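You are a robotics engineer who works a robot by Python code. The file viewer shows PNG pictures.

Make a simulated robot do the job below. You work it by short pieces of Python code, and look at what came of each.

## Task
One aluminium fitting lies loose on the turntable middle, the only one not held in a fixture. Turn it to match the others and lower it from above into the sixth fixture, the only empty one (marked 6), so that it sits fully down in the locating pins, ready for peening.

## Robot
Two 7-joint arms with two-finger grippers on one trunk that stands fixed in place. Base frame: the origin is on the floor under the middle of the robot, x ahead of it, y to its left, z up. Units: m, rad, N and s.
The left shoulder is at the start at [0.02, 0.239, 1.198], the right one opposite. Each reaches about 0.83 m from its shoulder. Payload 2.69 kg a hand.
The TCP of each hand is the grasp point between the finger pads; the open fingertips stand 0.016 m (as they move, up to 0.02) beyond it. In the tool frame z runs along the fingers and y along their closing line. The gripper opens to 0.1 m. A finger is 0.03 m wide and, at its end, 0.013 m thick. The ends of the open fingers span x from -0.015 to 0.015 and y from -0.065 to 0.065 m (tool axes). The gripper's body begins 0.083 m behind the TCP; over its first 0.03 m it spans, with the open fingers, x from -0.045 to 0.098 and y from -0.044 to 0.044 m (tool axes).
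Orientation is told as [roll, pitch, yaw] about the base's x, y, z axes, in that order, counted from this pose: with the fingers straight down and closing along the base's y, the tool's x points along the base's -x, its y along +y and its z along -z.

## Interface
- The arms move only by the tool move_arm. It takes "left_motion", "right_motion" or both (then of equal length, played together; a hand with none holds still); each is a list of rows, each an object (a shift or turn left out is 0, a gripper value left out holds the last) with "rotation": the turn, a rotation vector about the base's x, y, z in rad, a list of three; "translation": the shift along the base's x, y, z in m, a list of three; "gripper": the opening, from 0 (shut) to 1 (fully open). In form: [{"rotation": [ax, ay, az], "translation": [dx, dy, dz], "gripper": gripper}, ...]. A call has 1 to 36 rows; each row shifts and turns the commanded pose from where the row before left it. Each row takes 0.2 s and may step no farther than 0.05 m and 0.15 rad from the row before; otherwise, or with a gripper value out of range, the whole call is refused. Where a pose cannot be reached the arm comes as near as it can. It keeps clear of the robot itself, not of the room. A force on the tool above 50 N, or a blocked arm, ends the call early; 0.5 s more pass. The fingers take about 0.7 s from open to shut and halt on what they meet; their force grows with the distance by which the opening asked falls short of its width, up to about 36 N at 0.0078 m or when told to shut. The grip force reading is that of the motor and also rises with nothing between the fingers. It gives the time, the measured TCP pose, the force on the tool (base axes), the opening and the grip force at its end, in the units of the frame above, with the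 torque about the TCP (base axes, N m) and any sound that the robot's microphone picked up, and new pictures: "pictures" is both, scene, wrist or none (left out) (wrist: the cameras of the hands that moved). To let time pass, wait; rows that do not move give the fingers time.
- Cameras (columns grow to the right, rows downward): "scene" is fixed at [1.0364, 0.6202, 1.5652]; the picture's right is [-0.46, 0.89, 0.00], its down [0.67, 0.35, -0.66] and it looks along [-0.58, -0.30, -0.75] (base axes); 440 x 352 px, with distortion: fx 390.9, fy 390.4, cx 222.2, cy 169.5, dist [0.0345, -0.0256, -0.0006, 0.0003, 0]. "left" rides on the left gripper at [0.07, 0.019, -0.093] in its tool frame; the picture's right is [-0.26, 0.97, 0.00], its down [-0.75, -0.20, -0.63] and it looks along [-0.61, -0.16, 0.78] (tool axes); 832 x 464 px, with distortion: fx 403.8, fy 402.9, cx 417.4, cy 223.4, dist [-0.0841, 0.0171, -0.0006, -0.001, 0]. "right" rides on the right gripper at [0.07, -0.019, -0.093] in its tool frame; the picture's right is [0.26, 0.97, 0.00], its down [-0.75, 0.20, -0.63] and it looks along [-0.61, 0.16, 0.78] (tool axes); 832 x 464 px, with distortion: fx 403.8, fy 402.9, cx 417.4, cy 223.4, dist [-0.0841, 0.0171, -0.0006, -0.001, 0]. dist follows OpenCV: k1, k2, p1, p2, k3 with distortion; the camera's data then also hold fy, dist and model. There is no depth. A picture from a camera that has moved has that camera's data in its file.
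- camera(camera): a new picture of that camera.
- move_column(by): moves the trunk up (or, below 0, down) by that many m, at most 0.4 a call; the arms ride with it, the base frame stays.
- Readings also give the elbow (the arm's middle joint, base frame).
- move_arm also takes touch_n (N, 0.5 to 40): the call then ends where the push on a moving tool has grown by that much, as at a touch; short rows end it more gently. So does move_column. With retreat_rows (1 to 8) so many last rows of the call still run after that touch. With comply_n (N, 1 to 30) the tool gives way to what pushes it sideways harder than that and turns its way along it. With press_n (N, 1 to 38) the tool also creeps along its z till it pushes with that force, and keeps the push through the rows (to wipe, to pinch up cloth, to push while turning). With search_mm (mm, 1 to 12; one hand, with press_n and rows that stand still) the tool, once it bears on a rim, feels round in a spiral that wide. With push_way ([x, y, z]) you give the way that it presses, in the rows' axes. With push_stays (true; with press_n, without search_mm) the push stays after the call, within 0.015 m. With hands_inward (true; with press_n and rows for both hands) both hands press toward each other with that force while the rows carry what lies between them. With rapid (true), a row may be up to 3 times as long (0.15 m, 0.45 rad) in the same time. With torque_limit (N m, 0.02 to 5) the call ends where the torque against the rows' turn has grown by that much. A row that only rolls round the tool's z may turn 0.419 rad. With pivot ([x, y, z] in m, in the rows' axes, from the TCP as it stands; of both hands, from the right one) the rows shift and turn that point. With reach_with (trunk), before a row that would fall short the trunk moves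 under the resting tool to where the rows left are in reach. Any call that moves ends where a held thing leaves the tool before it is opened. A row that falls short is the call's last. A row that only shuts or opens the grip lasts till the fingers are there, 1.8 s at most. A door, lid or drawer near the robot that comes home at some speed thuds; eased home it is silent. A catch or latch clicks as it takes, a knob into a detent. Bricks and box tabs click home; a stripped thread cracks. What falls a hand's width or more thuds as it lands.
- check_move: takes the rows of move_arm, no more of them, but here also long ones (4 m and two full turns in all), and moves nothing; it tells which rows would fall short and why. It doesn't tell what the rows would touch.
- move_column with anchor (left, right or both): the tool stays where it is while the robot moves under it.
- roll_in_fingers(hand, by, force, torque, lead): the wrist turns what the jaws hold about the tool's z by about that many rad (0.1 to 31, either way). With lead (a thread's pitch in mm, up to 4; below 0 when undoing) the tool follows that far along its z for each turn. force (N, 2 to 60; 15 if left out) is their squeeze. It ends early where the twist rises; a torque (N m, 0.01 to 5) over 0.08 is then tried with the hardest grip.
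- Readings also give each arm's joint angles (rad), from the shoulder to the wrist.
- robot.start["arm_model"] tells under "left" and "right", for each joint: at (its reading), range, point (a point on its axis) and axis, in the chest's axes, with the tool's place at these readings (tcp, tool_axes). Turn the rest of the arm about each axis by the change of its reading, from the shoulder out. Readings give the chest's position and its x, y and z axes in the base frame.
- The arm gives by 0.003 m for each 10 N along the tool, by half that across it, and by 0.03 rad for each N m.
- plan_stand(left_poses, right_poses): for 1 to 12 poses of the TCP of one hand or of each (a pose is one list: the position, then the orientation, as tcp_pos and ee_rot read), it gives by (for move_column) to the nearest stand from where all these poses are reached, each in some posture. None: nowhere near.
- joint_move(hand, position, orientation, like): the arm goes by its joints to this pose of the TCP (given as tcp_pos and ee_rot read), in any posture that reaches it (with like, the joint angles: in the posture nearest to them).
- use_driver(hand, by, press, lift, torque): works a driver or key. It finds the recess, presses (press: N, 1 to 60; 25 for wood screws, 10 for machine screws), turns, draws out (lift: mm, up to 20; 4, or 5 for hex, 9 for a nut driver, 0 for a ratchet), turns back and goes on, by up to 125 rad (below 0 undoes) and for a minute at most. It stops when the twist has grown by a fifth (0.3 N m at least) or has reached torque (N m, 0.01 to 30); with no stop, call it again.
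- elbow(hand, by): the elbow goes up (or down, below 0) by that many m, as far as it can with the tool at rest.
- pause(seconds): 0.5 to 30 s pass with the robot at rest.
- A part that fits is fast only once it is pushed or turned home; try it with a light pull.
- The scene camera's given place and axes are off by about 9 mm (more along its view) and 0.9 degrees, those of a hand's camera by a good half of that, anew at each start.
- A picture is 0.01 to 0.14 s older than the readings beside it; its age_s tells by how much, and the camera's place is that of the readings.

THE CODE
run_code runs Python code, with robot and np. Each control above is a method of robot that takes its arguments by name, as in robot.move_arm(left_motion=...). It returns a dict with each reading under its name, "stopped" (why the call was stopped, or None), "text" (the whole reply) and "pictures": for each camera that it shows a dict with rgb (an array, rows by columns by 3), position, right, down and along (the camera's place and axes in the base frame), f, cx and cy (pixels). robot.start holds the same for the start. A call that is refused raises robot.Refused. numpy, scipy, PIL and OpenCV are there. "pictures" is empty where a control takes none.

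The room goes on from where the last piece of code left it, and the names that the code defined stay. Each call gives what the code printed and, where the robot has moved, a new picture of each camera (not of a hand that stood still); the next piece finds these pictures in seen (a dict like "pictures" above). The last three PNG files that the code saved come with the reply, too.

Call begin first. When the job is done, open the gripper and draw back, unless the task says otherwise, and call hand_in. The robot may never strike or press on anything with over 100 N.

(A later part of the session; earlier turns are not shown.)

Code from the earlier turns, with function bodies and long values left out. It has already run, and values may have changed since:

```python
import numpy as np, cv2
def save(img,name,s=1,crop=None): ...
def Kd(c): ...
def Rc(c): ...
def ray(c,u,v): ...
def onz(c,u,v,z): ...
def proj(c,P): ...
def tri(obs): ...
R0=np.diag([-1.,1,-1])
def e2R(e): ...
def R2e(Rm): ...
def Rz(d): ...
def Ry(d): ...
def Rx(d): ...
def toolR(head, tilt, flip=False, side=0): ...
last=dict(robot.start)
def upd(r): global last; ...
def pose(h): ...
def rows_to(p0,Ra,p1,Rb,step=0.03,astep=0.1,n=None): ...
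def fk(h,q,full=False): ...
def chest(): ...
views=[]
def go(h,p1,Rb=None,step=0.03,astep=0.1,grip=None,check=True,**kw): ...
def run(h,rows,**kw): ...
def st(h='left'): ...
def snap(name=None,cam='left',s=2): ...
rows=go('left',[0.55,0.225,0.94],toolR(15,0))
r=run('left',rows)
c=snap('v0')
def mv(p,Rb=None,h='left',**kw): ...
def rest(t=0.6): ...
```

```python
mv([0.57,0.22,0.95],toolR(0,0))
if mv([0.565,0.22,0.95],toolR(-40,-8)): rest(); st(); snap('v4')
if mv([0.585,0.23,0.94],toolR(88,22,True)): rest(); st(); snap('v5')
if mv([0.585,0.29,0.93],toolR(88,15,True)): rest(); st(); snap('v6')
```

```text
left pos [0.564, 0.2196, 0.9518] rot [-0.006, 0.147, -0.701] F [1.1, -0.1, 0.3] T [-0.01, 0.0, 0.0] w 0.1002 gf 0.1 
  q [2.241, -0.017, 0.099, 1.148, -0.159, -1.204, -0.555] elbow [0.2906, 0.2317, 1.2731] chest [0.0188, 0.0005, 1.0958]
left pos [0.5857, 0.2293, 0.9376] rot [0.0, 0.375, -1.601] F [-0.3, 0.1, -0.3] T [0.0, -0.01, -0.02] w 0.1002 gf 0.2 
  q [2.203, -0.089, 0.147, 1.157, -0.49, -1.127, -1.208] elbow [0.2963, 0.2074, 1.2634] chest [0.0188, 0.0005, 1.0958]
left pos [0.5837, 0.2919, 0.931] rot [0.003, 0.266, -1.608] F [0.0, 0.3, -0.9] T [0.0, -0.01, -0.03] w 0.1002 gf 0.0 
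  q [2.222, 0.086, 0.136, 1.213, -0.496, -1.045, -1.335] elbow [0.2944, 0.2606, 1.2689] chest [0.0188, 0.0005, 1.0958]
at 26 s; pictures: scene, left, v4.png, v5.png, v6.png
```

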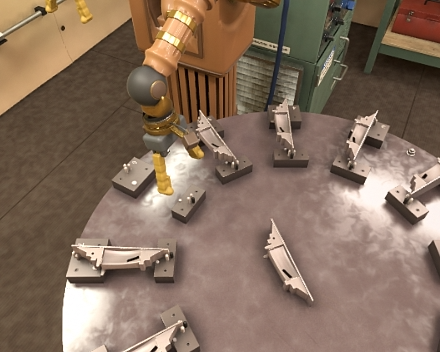

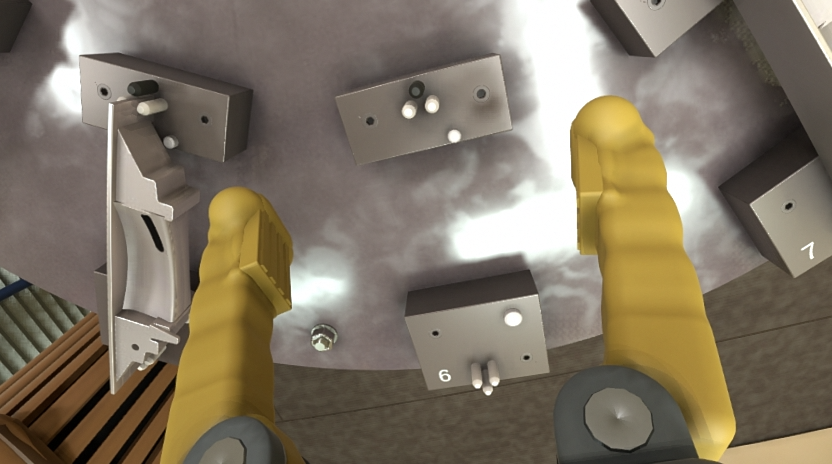

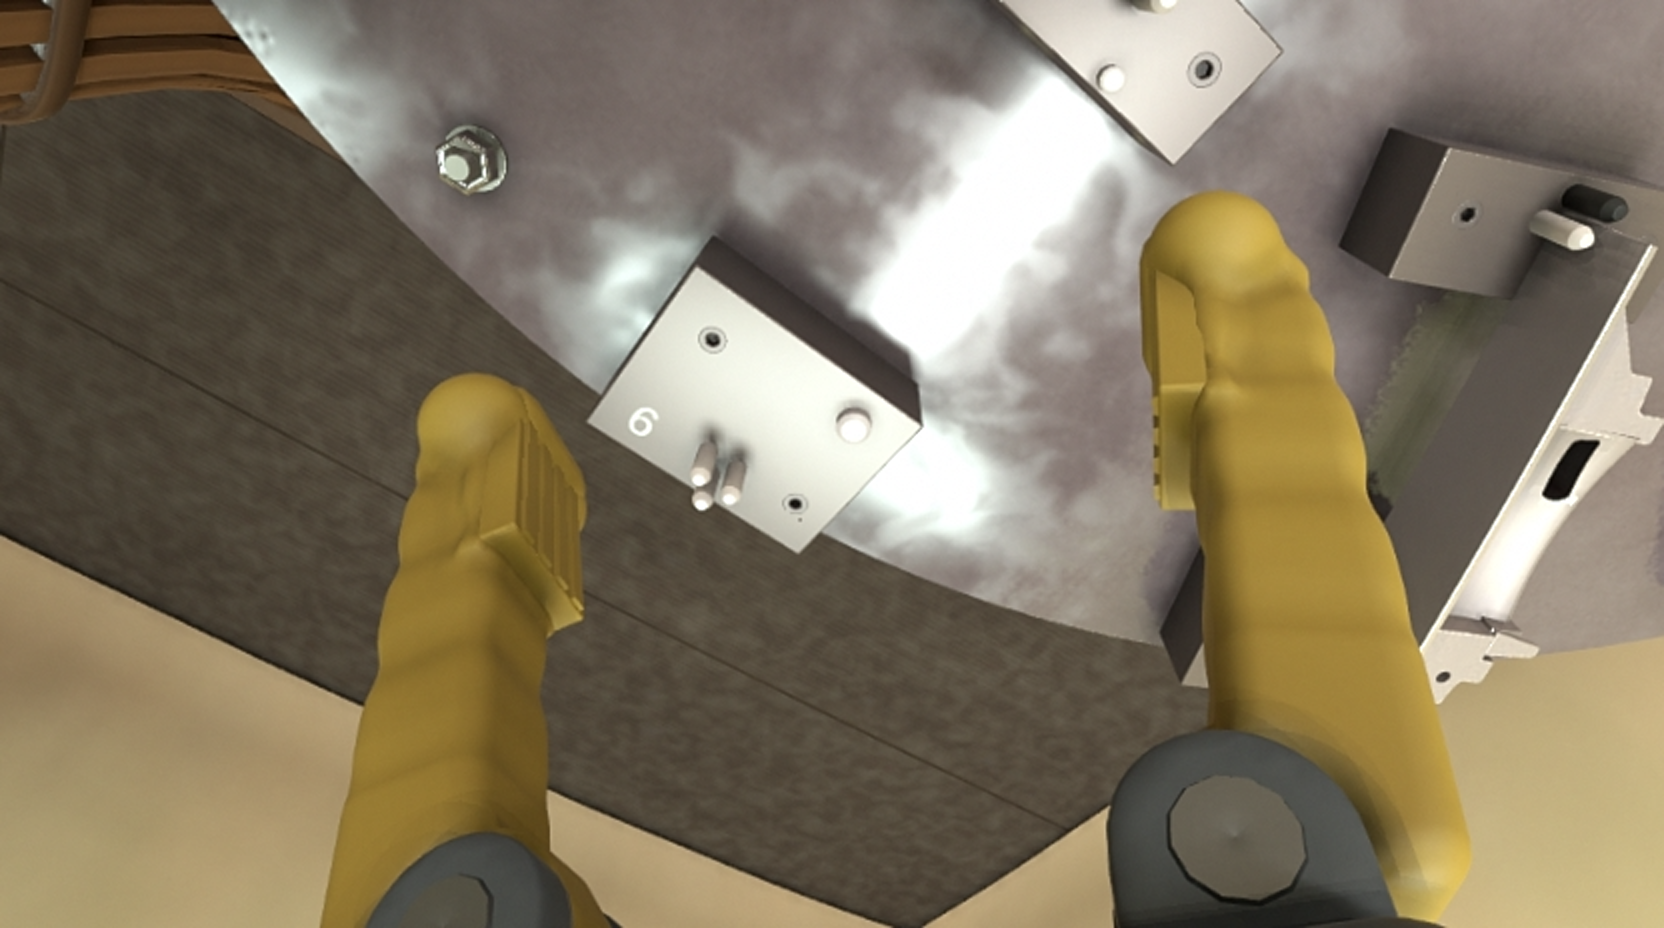

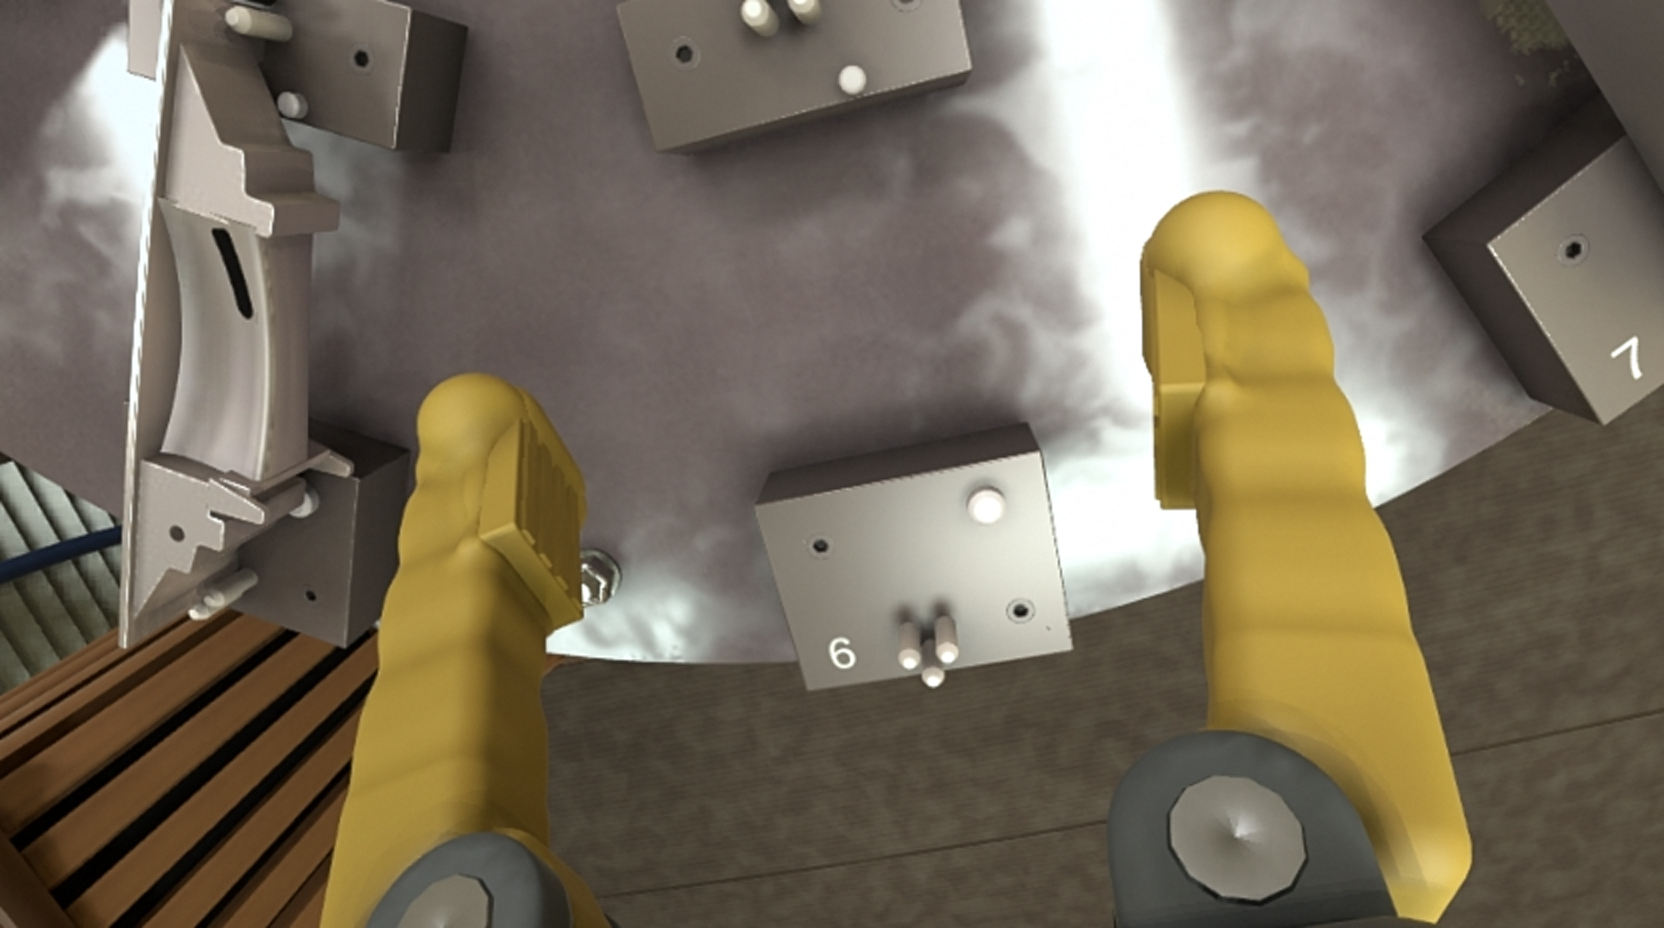

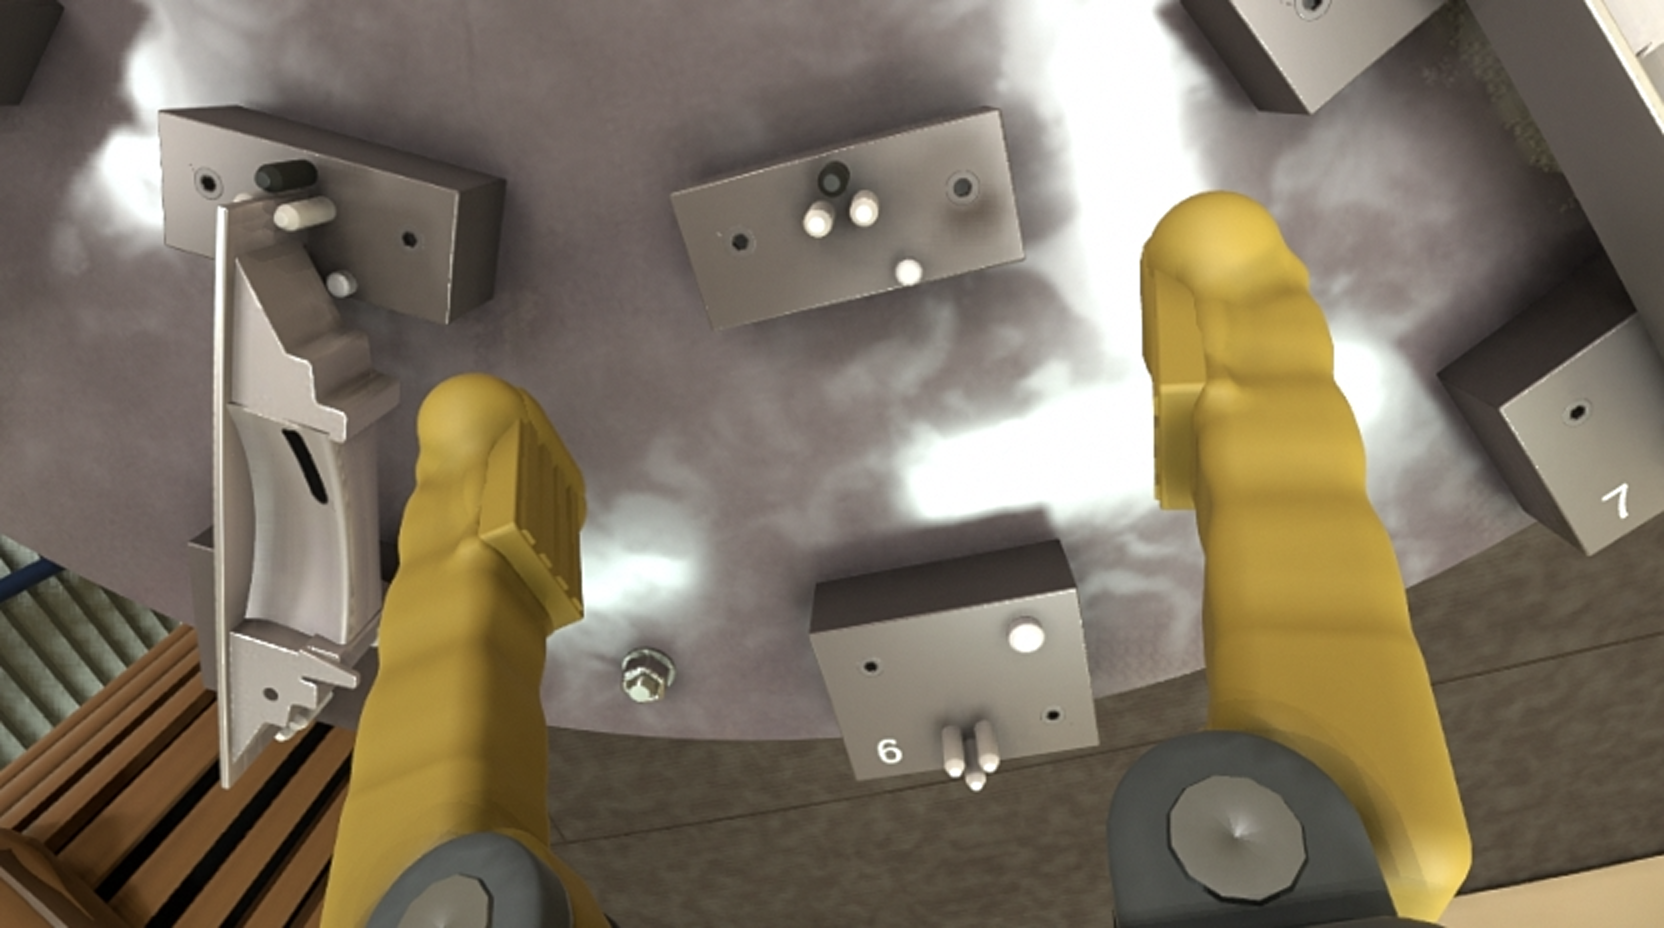

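```python
if mv([0.42,0.31,0.96],toolR(58,25,True)): rest(); st(); snap('v7')
if mv([0.385,0.29,0.94],toolR(-17,5)): rest(); st(); snap('v8')
if mv([0.42,0.29,0.95],toolR(-60,-10)): rest(); st(); snap('v9')
```

```text
left pos [0.4205, 0.3098, 0.9597] rot [0.001, 0.434, -2.128] F [-0.1, 0.5, 0.7] T [-0.03, -0.05, 0.0] w 0.1002 gf 0.0 
  q [2.759, 0.005, 0.009, 2.183, -0.897, -0.483, -1.333] elbow [0.1683, 0.24, 1.3856] chest [0.0183, 0.0008, 1.0983]
left pos [0.3847, 0.2896, 0.9408] rot [0.002, -0.089, -0.301] F [-0.2, 0.5, 0.0] T [-0.01, -0.02, 0.05] w 0.1002 gf 0.1 
  q [2.772, 0.119, -0.126, 2.19, -0.052, -0.473, -0.417] elbow [0.1636, 0.28, 1.388] chest [0.0184, 0.0008, 1.0983]
left pos [0.4183, 0.29, 0.9492] rot [-0.006, 0.183, -1.047] F [0.4, -0.6, 0.0] T [-0.02, 0.03, 0.0] w 0.1002 gf 0.0 
  q [2.632, 0.099, 0.016, 1.922, -0.349, -0.815, -0.822] elbow [0.2037, 0.2707, 1.3634] chest [0.0184, 0.0008, 1.0983]
at 36 s; pictures: scene, left, v7.png, v8.png, v9.png
```

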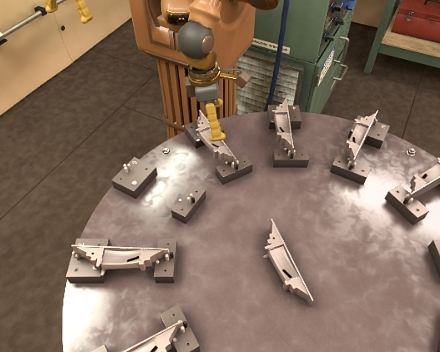

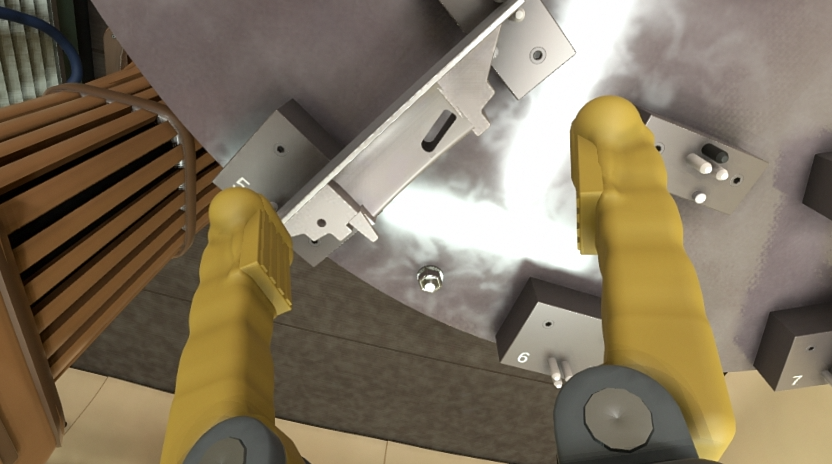

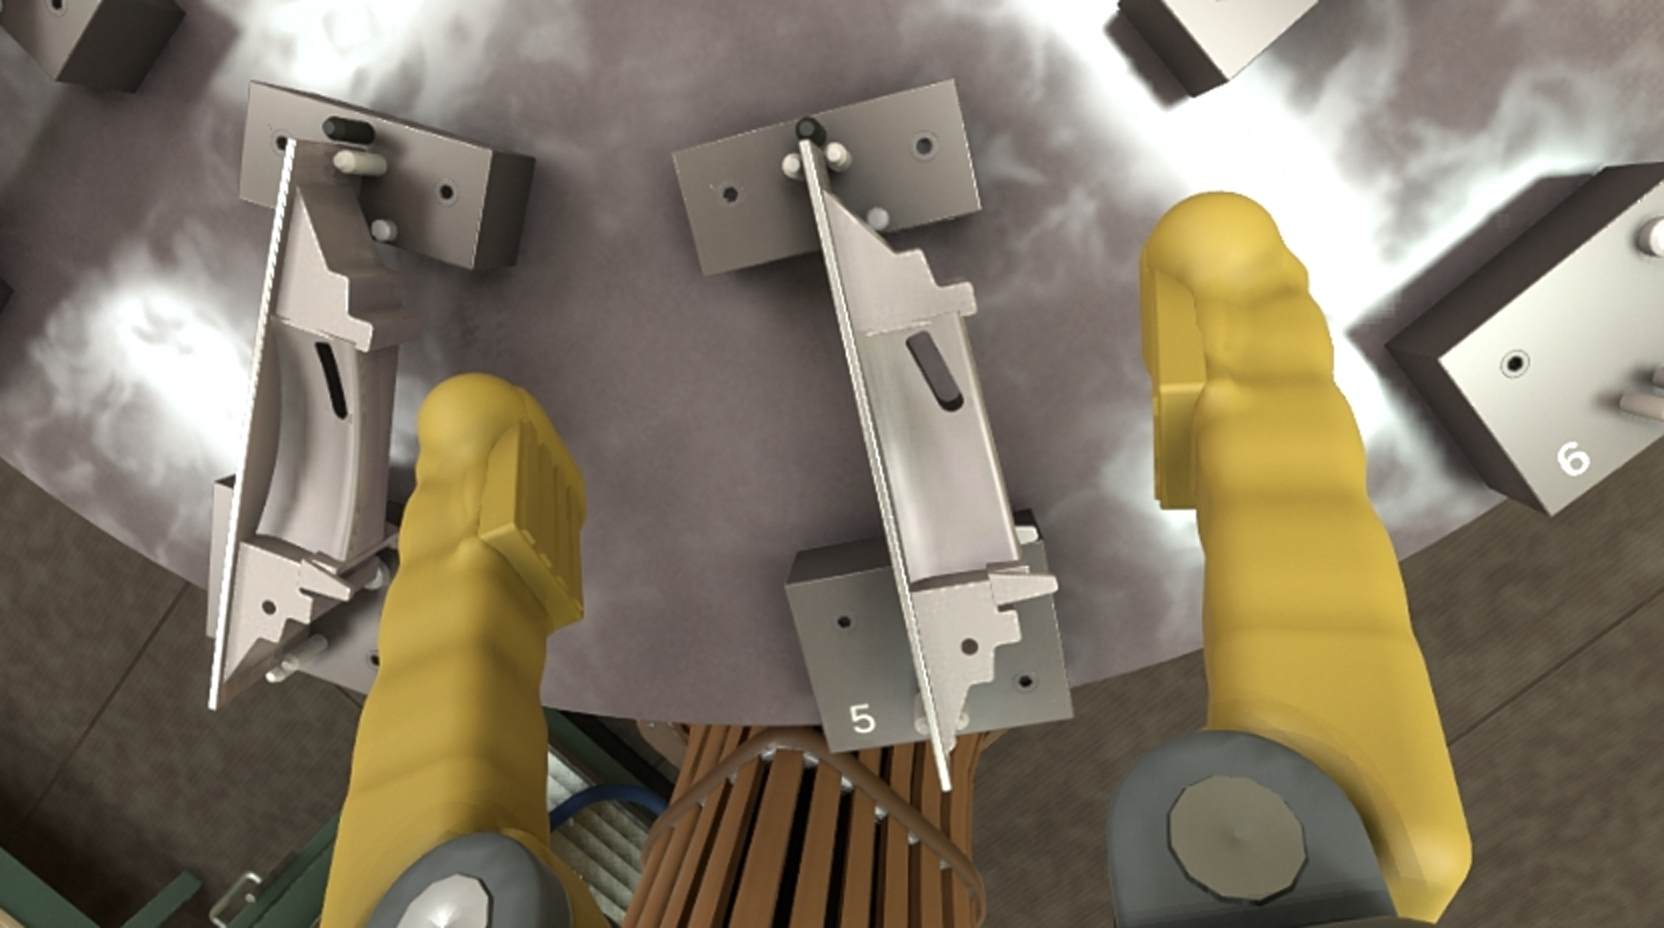

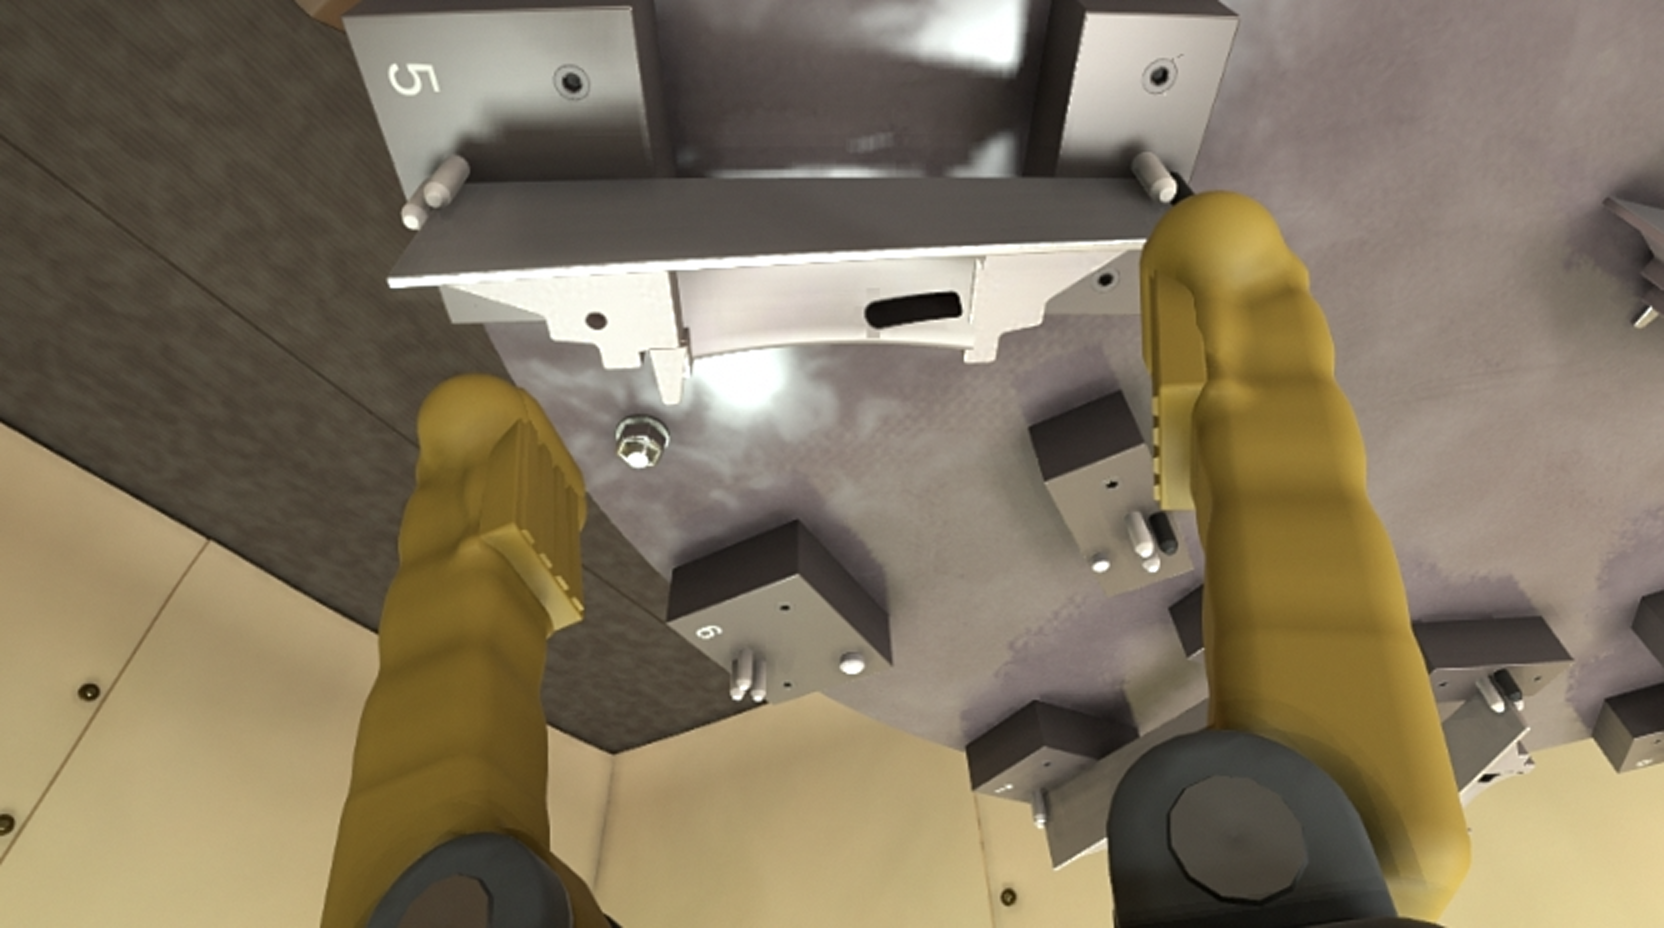

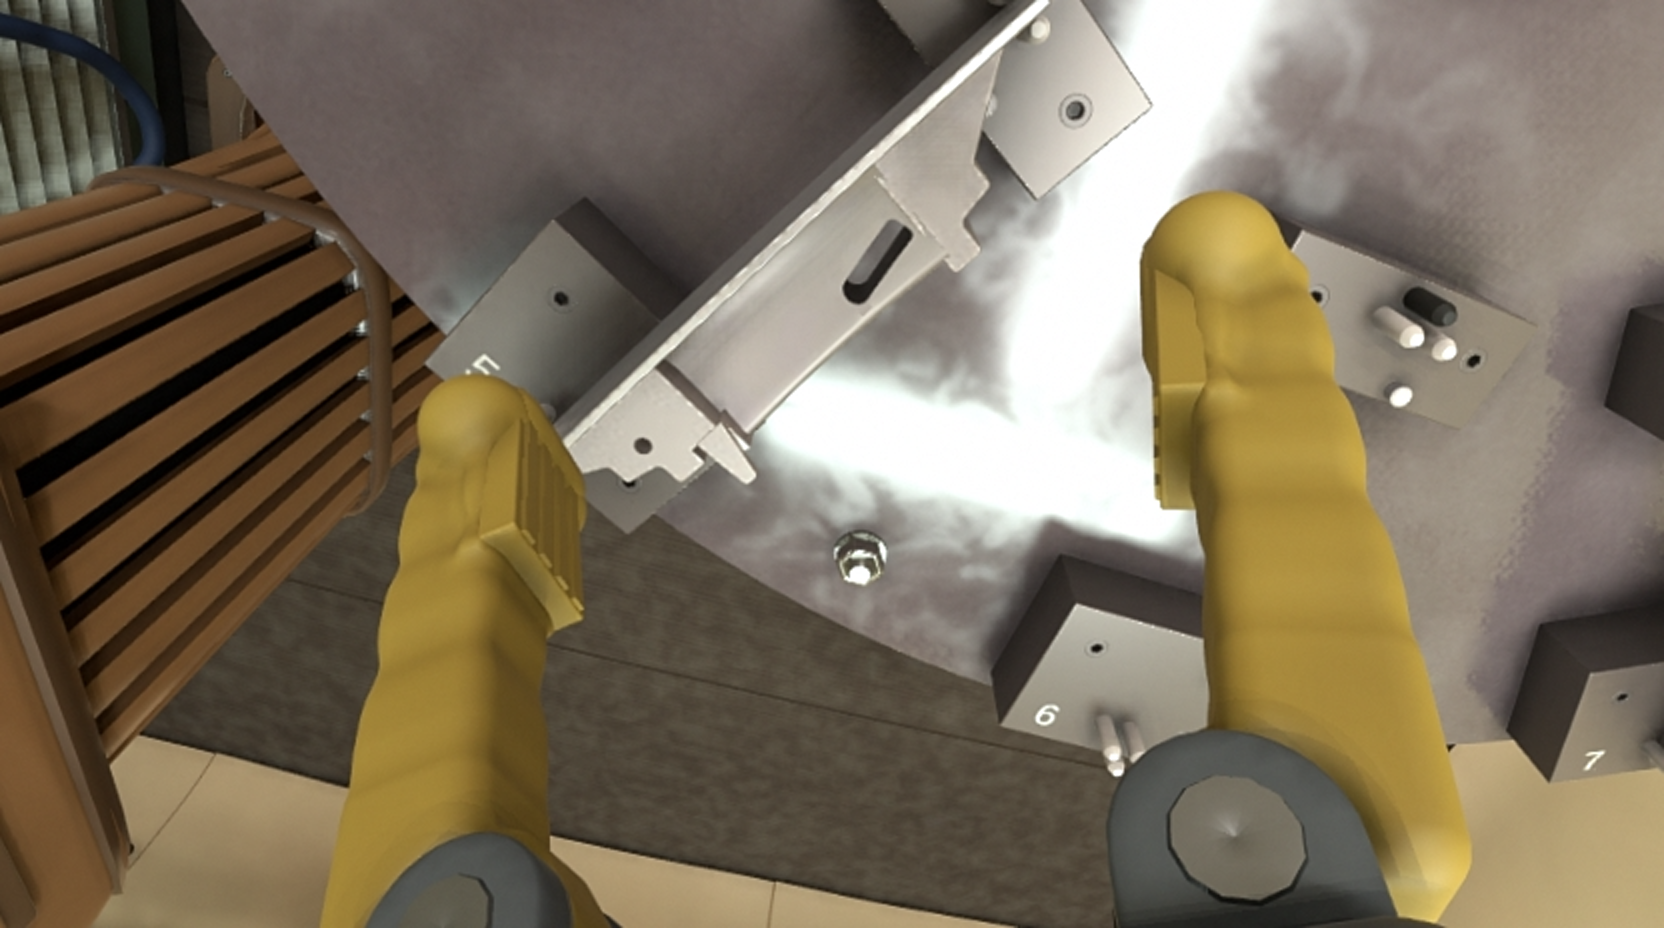

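```python
mv([0.46,0.40,0.98],toolR(0,0))
if mv([0.545,0.52,0.92],toolR(0,10)): rest(); st(); snap('v10')
if mv([0.535,0.49,0.92],toolR(60,0)): rest(); st(); snap('v11')
mv([0.52,0.48,0.96],toolR(0,0))
if mv([0.57,0.52,0.93],toolR(47,30,True)@np.eye(3)): rest(); st(); snap('v12')
```

```text
left pos [0.5453, 0.5183, 0.9195] rot [-0.003, -0.168, -0.001] F [-1.0, -0.6, 0.3] T [0.01, 0.02, 0.02] w 0.1002 gf 0.1 
  q [2.286, 0.497, -0.23, 1.169, -0.045, -0.866, -0.515] elbow [0.2507, 0.3985, 1.2582] chest [0.0185, 0.0008, 1.0983]
left pos [0.5359, 0.4906, 0.9209] rot [0.003, -0.003, 1.046] F [-0.4, -0.3, 0.0] T [-0.03, -0.02, 0.01] w 0.1002 gf 0.0 
  q [2.19, 0.291, -0.431, 1.117, 0.223, -1.049, 0.457] elbow [0.2815, 0.3446, 1.2568] chest [0.0185, 0.0008, 1.0983]
left pos [0.5708, 0.5195, 0.9308] rot [-0.004, 0.511, -2.325] F [-0.2, -0.1, 0.2] T [-0.02, -0.01, 0.0] w 0.1002 gf 0.1 
  q [2.368, 0.471, -0.098, 1.422, -0.927, -0.532, -2.056] elbow [0.2401, 0.3862, 1.2859] chest [0.0185, 0.0008, 1.0983]
at 54 s; pictures: scene, left, v10.png, v11.png, v12.png
```

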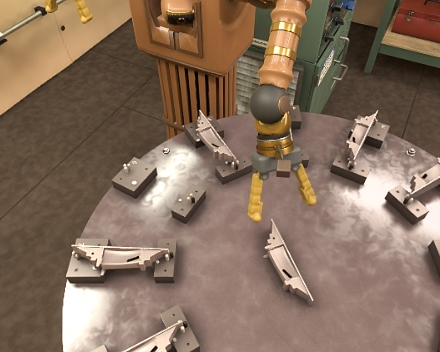

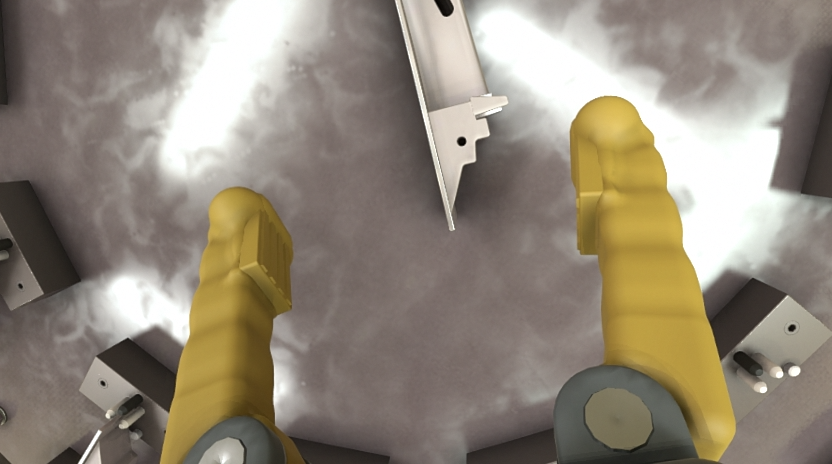

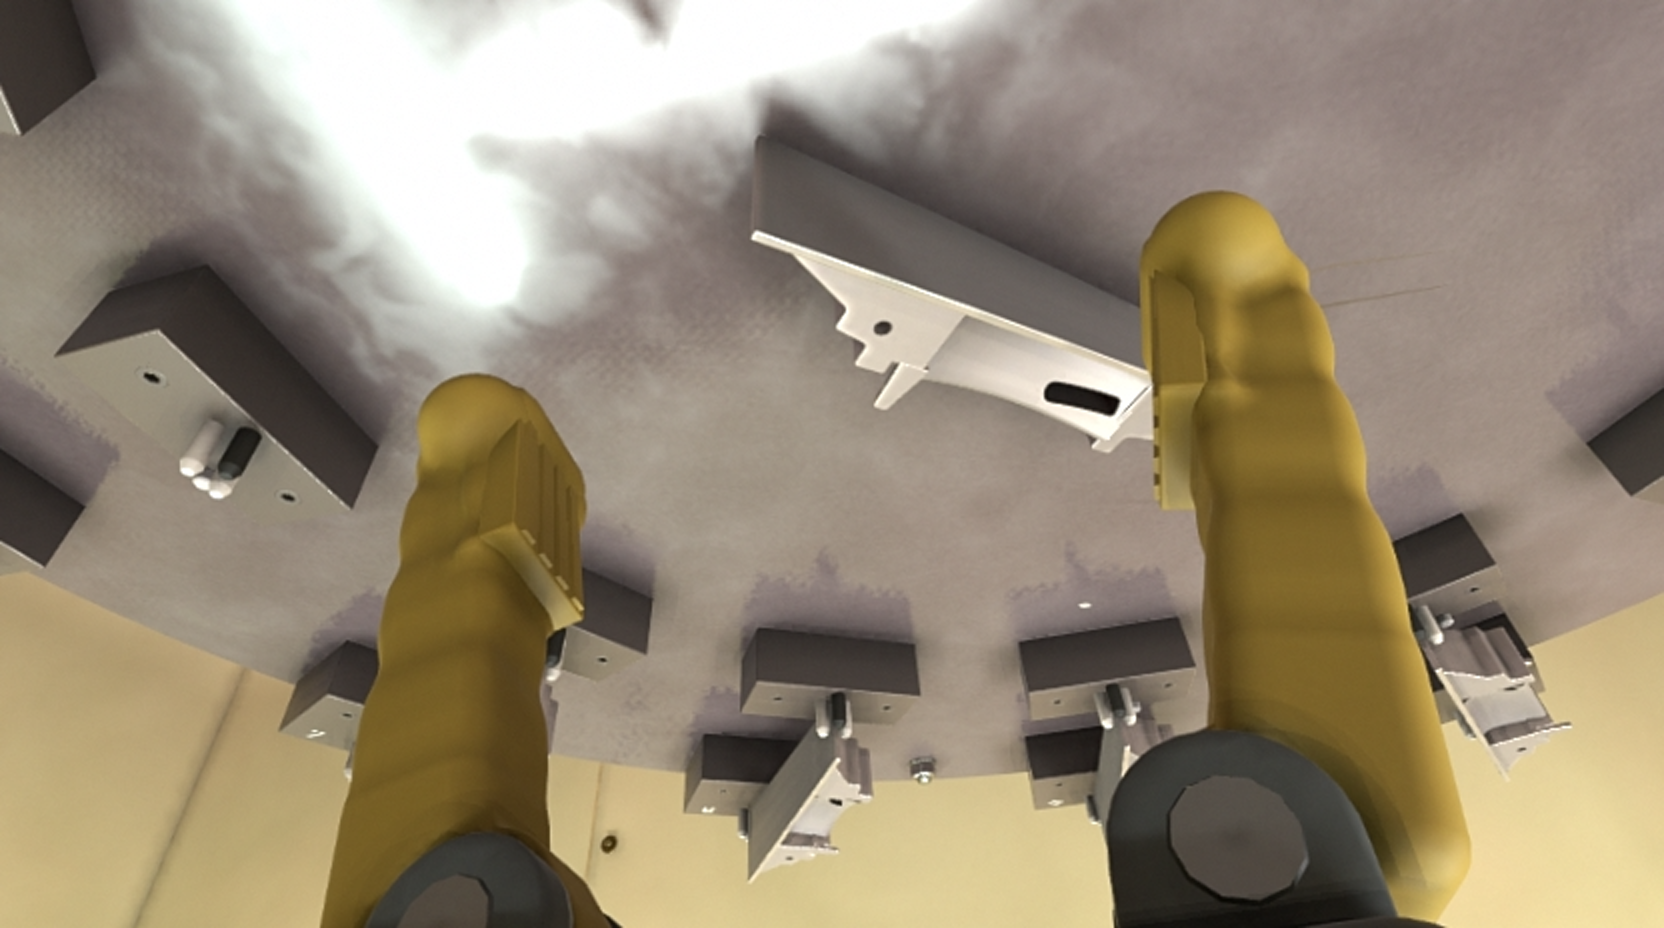

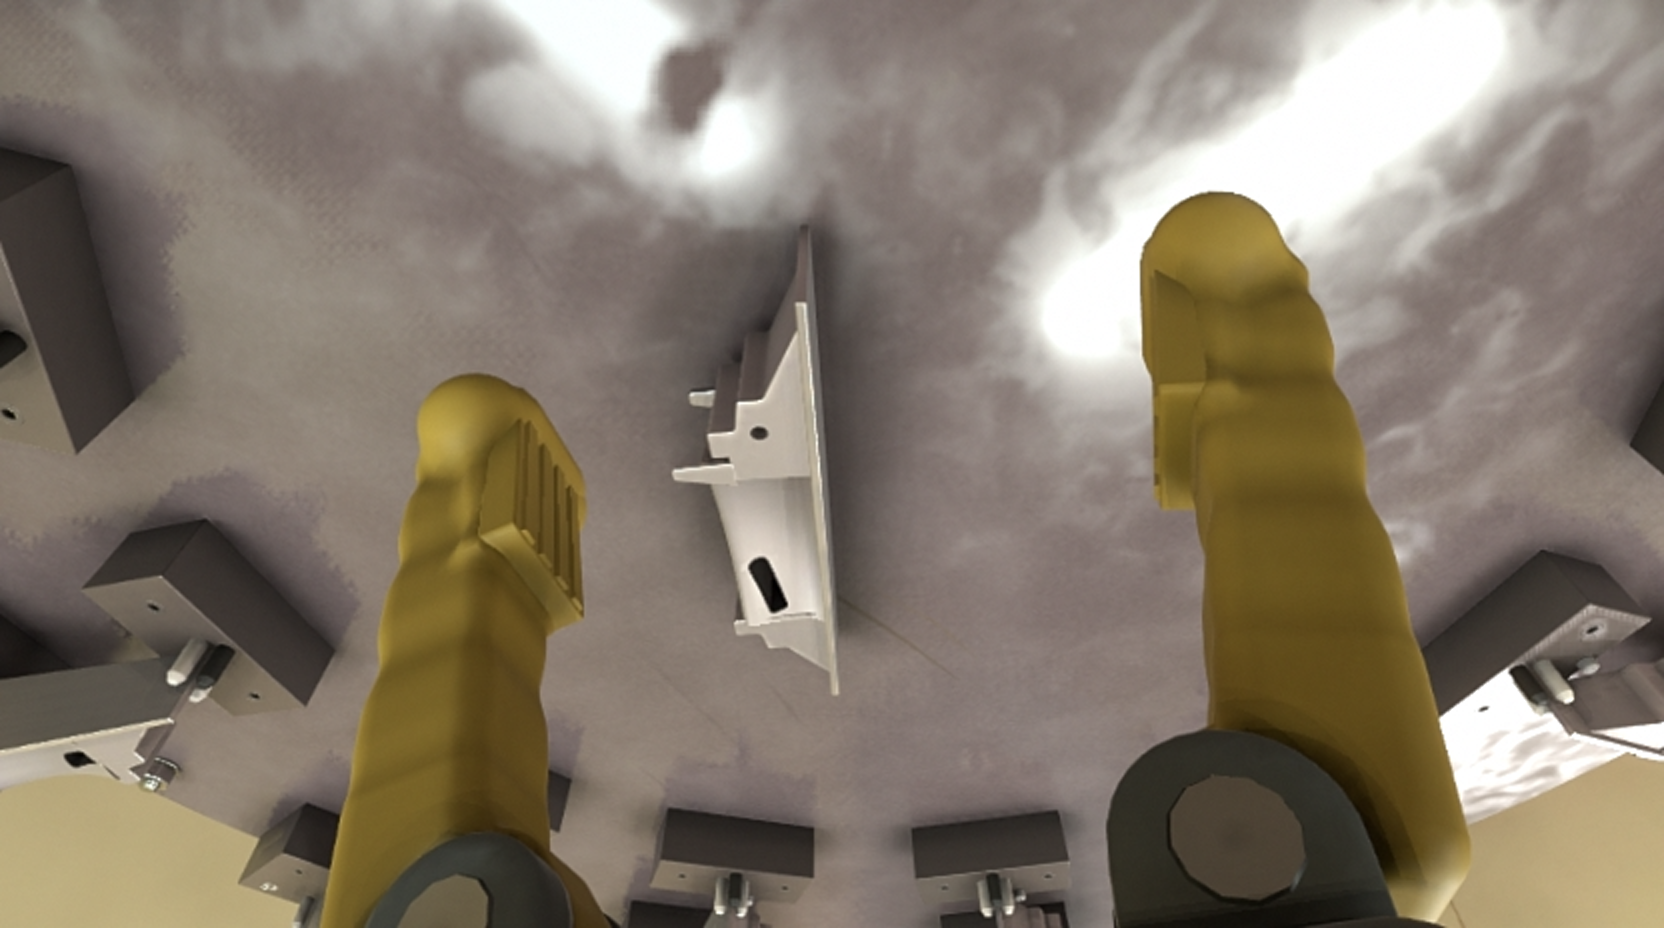

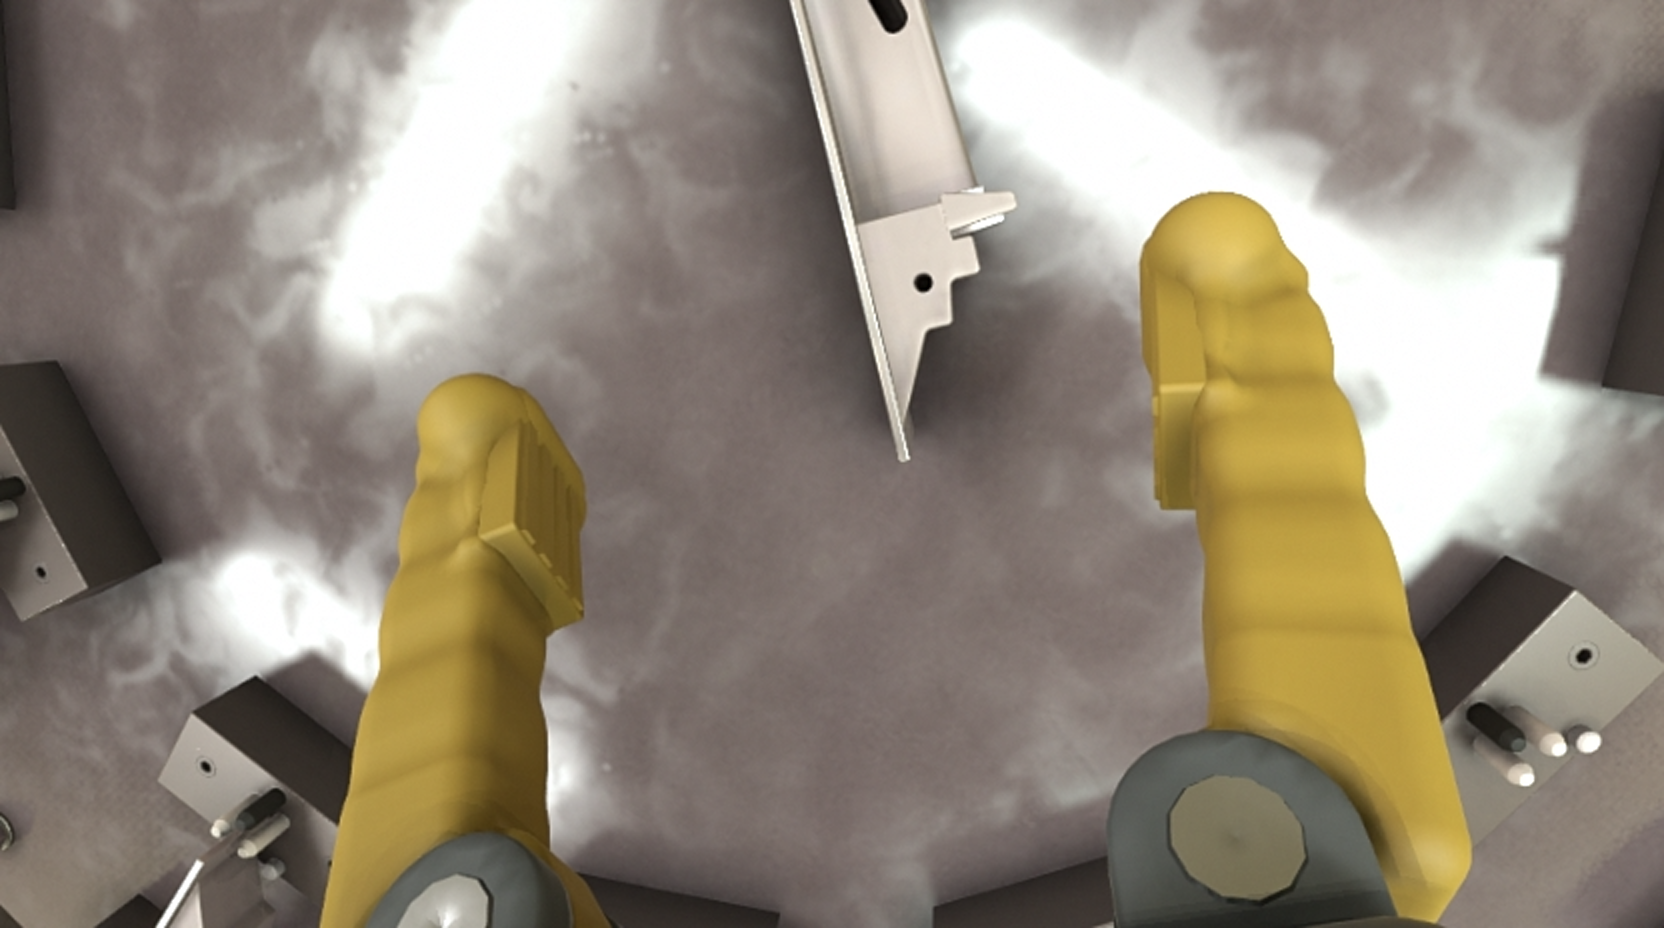

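```python
if mv([0.625,0.575,0.95],toolR(47,42,True)): rest(); st(); snap('v13')
if mv([0.625,0.545,0.93],toolR(47,36,True)@Rz(-0)): rest(); st(); snap('v14')
if mv([0.575,0.575,0.92],Rz(30)@Ry(-25)@Rz(-75)@R0): rest(); st(); snap('v15')
```

```text
left pos [0.6243, 0.5742, 0.9501] rot [0.001, 0.731, -2.319] F [-0.6, -0.6, 0.6] T [-0.01, -0.01, -0.01] w 0.1002 gf 0.1 
  q [2.231, 0.435, -0.159, 1.192, -0.984, -0.415, -1.997] elbow [0.2688, 0.3801, 1.2537] chest [0.0185, 0.0008, 1.0983]
left pos [0.6261, 0.5461, 0.9299] rot [0.003, 0.63, -2.321] F [-0.4, 0.6, 0.6] T [0.01, 0.02, 0.01] w 0.1002 gf 0.0 
  q [2.197, 0.456, -0.054, 1.164, -0.925, -0.517, -2.075] elbow [0.2708, 0.38, 1.2458] chest [0.0185, 0.0008, 1.0983]
left pos [0.5742, 0.5762, 0.9201] rot [0.419, -0.102, -0.805] F [-0.4, -0.1, -1.0] T [0.02, -0.02, -0.03] w 0.1002 gf 0.2 
  q [2.288, 0.59, -0.148, 1.185, -0.405, -0.567, -1.098] elbow [0.2432, 0.4245, 1.25] chest [0.0185, 0.0008, 1.0983]
at 63 s; pictures: scene, left, v13.png, v14.png, v15.png
```

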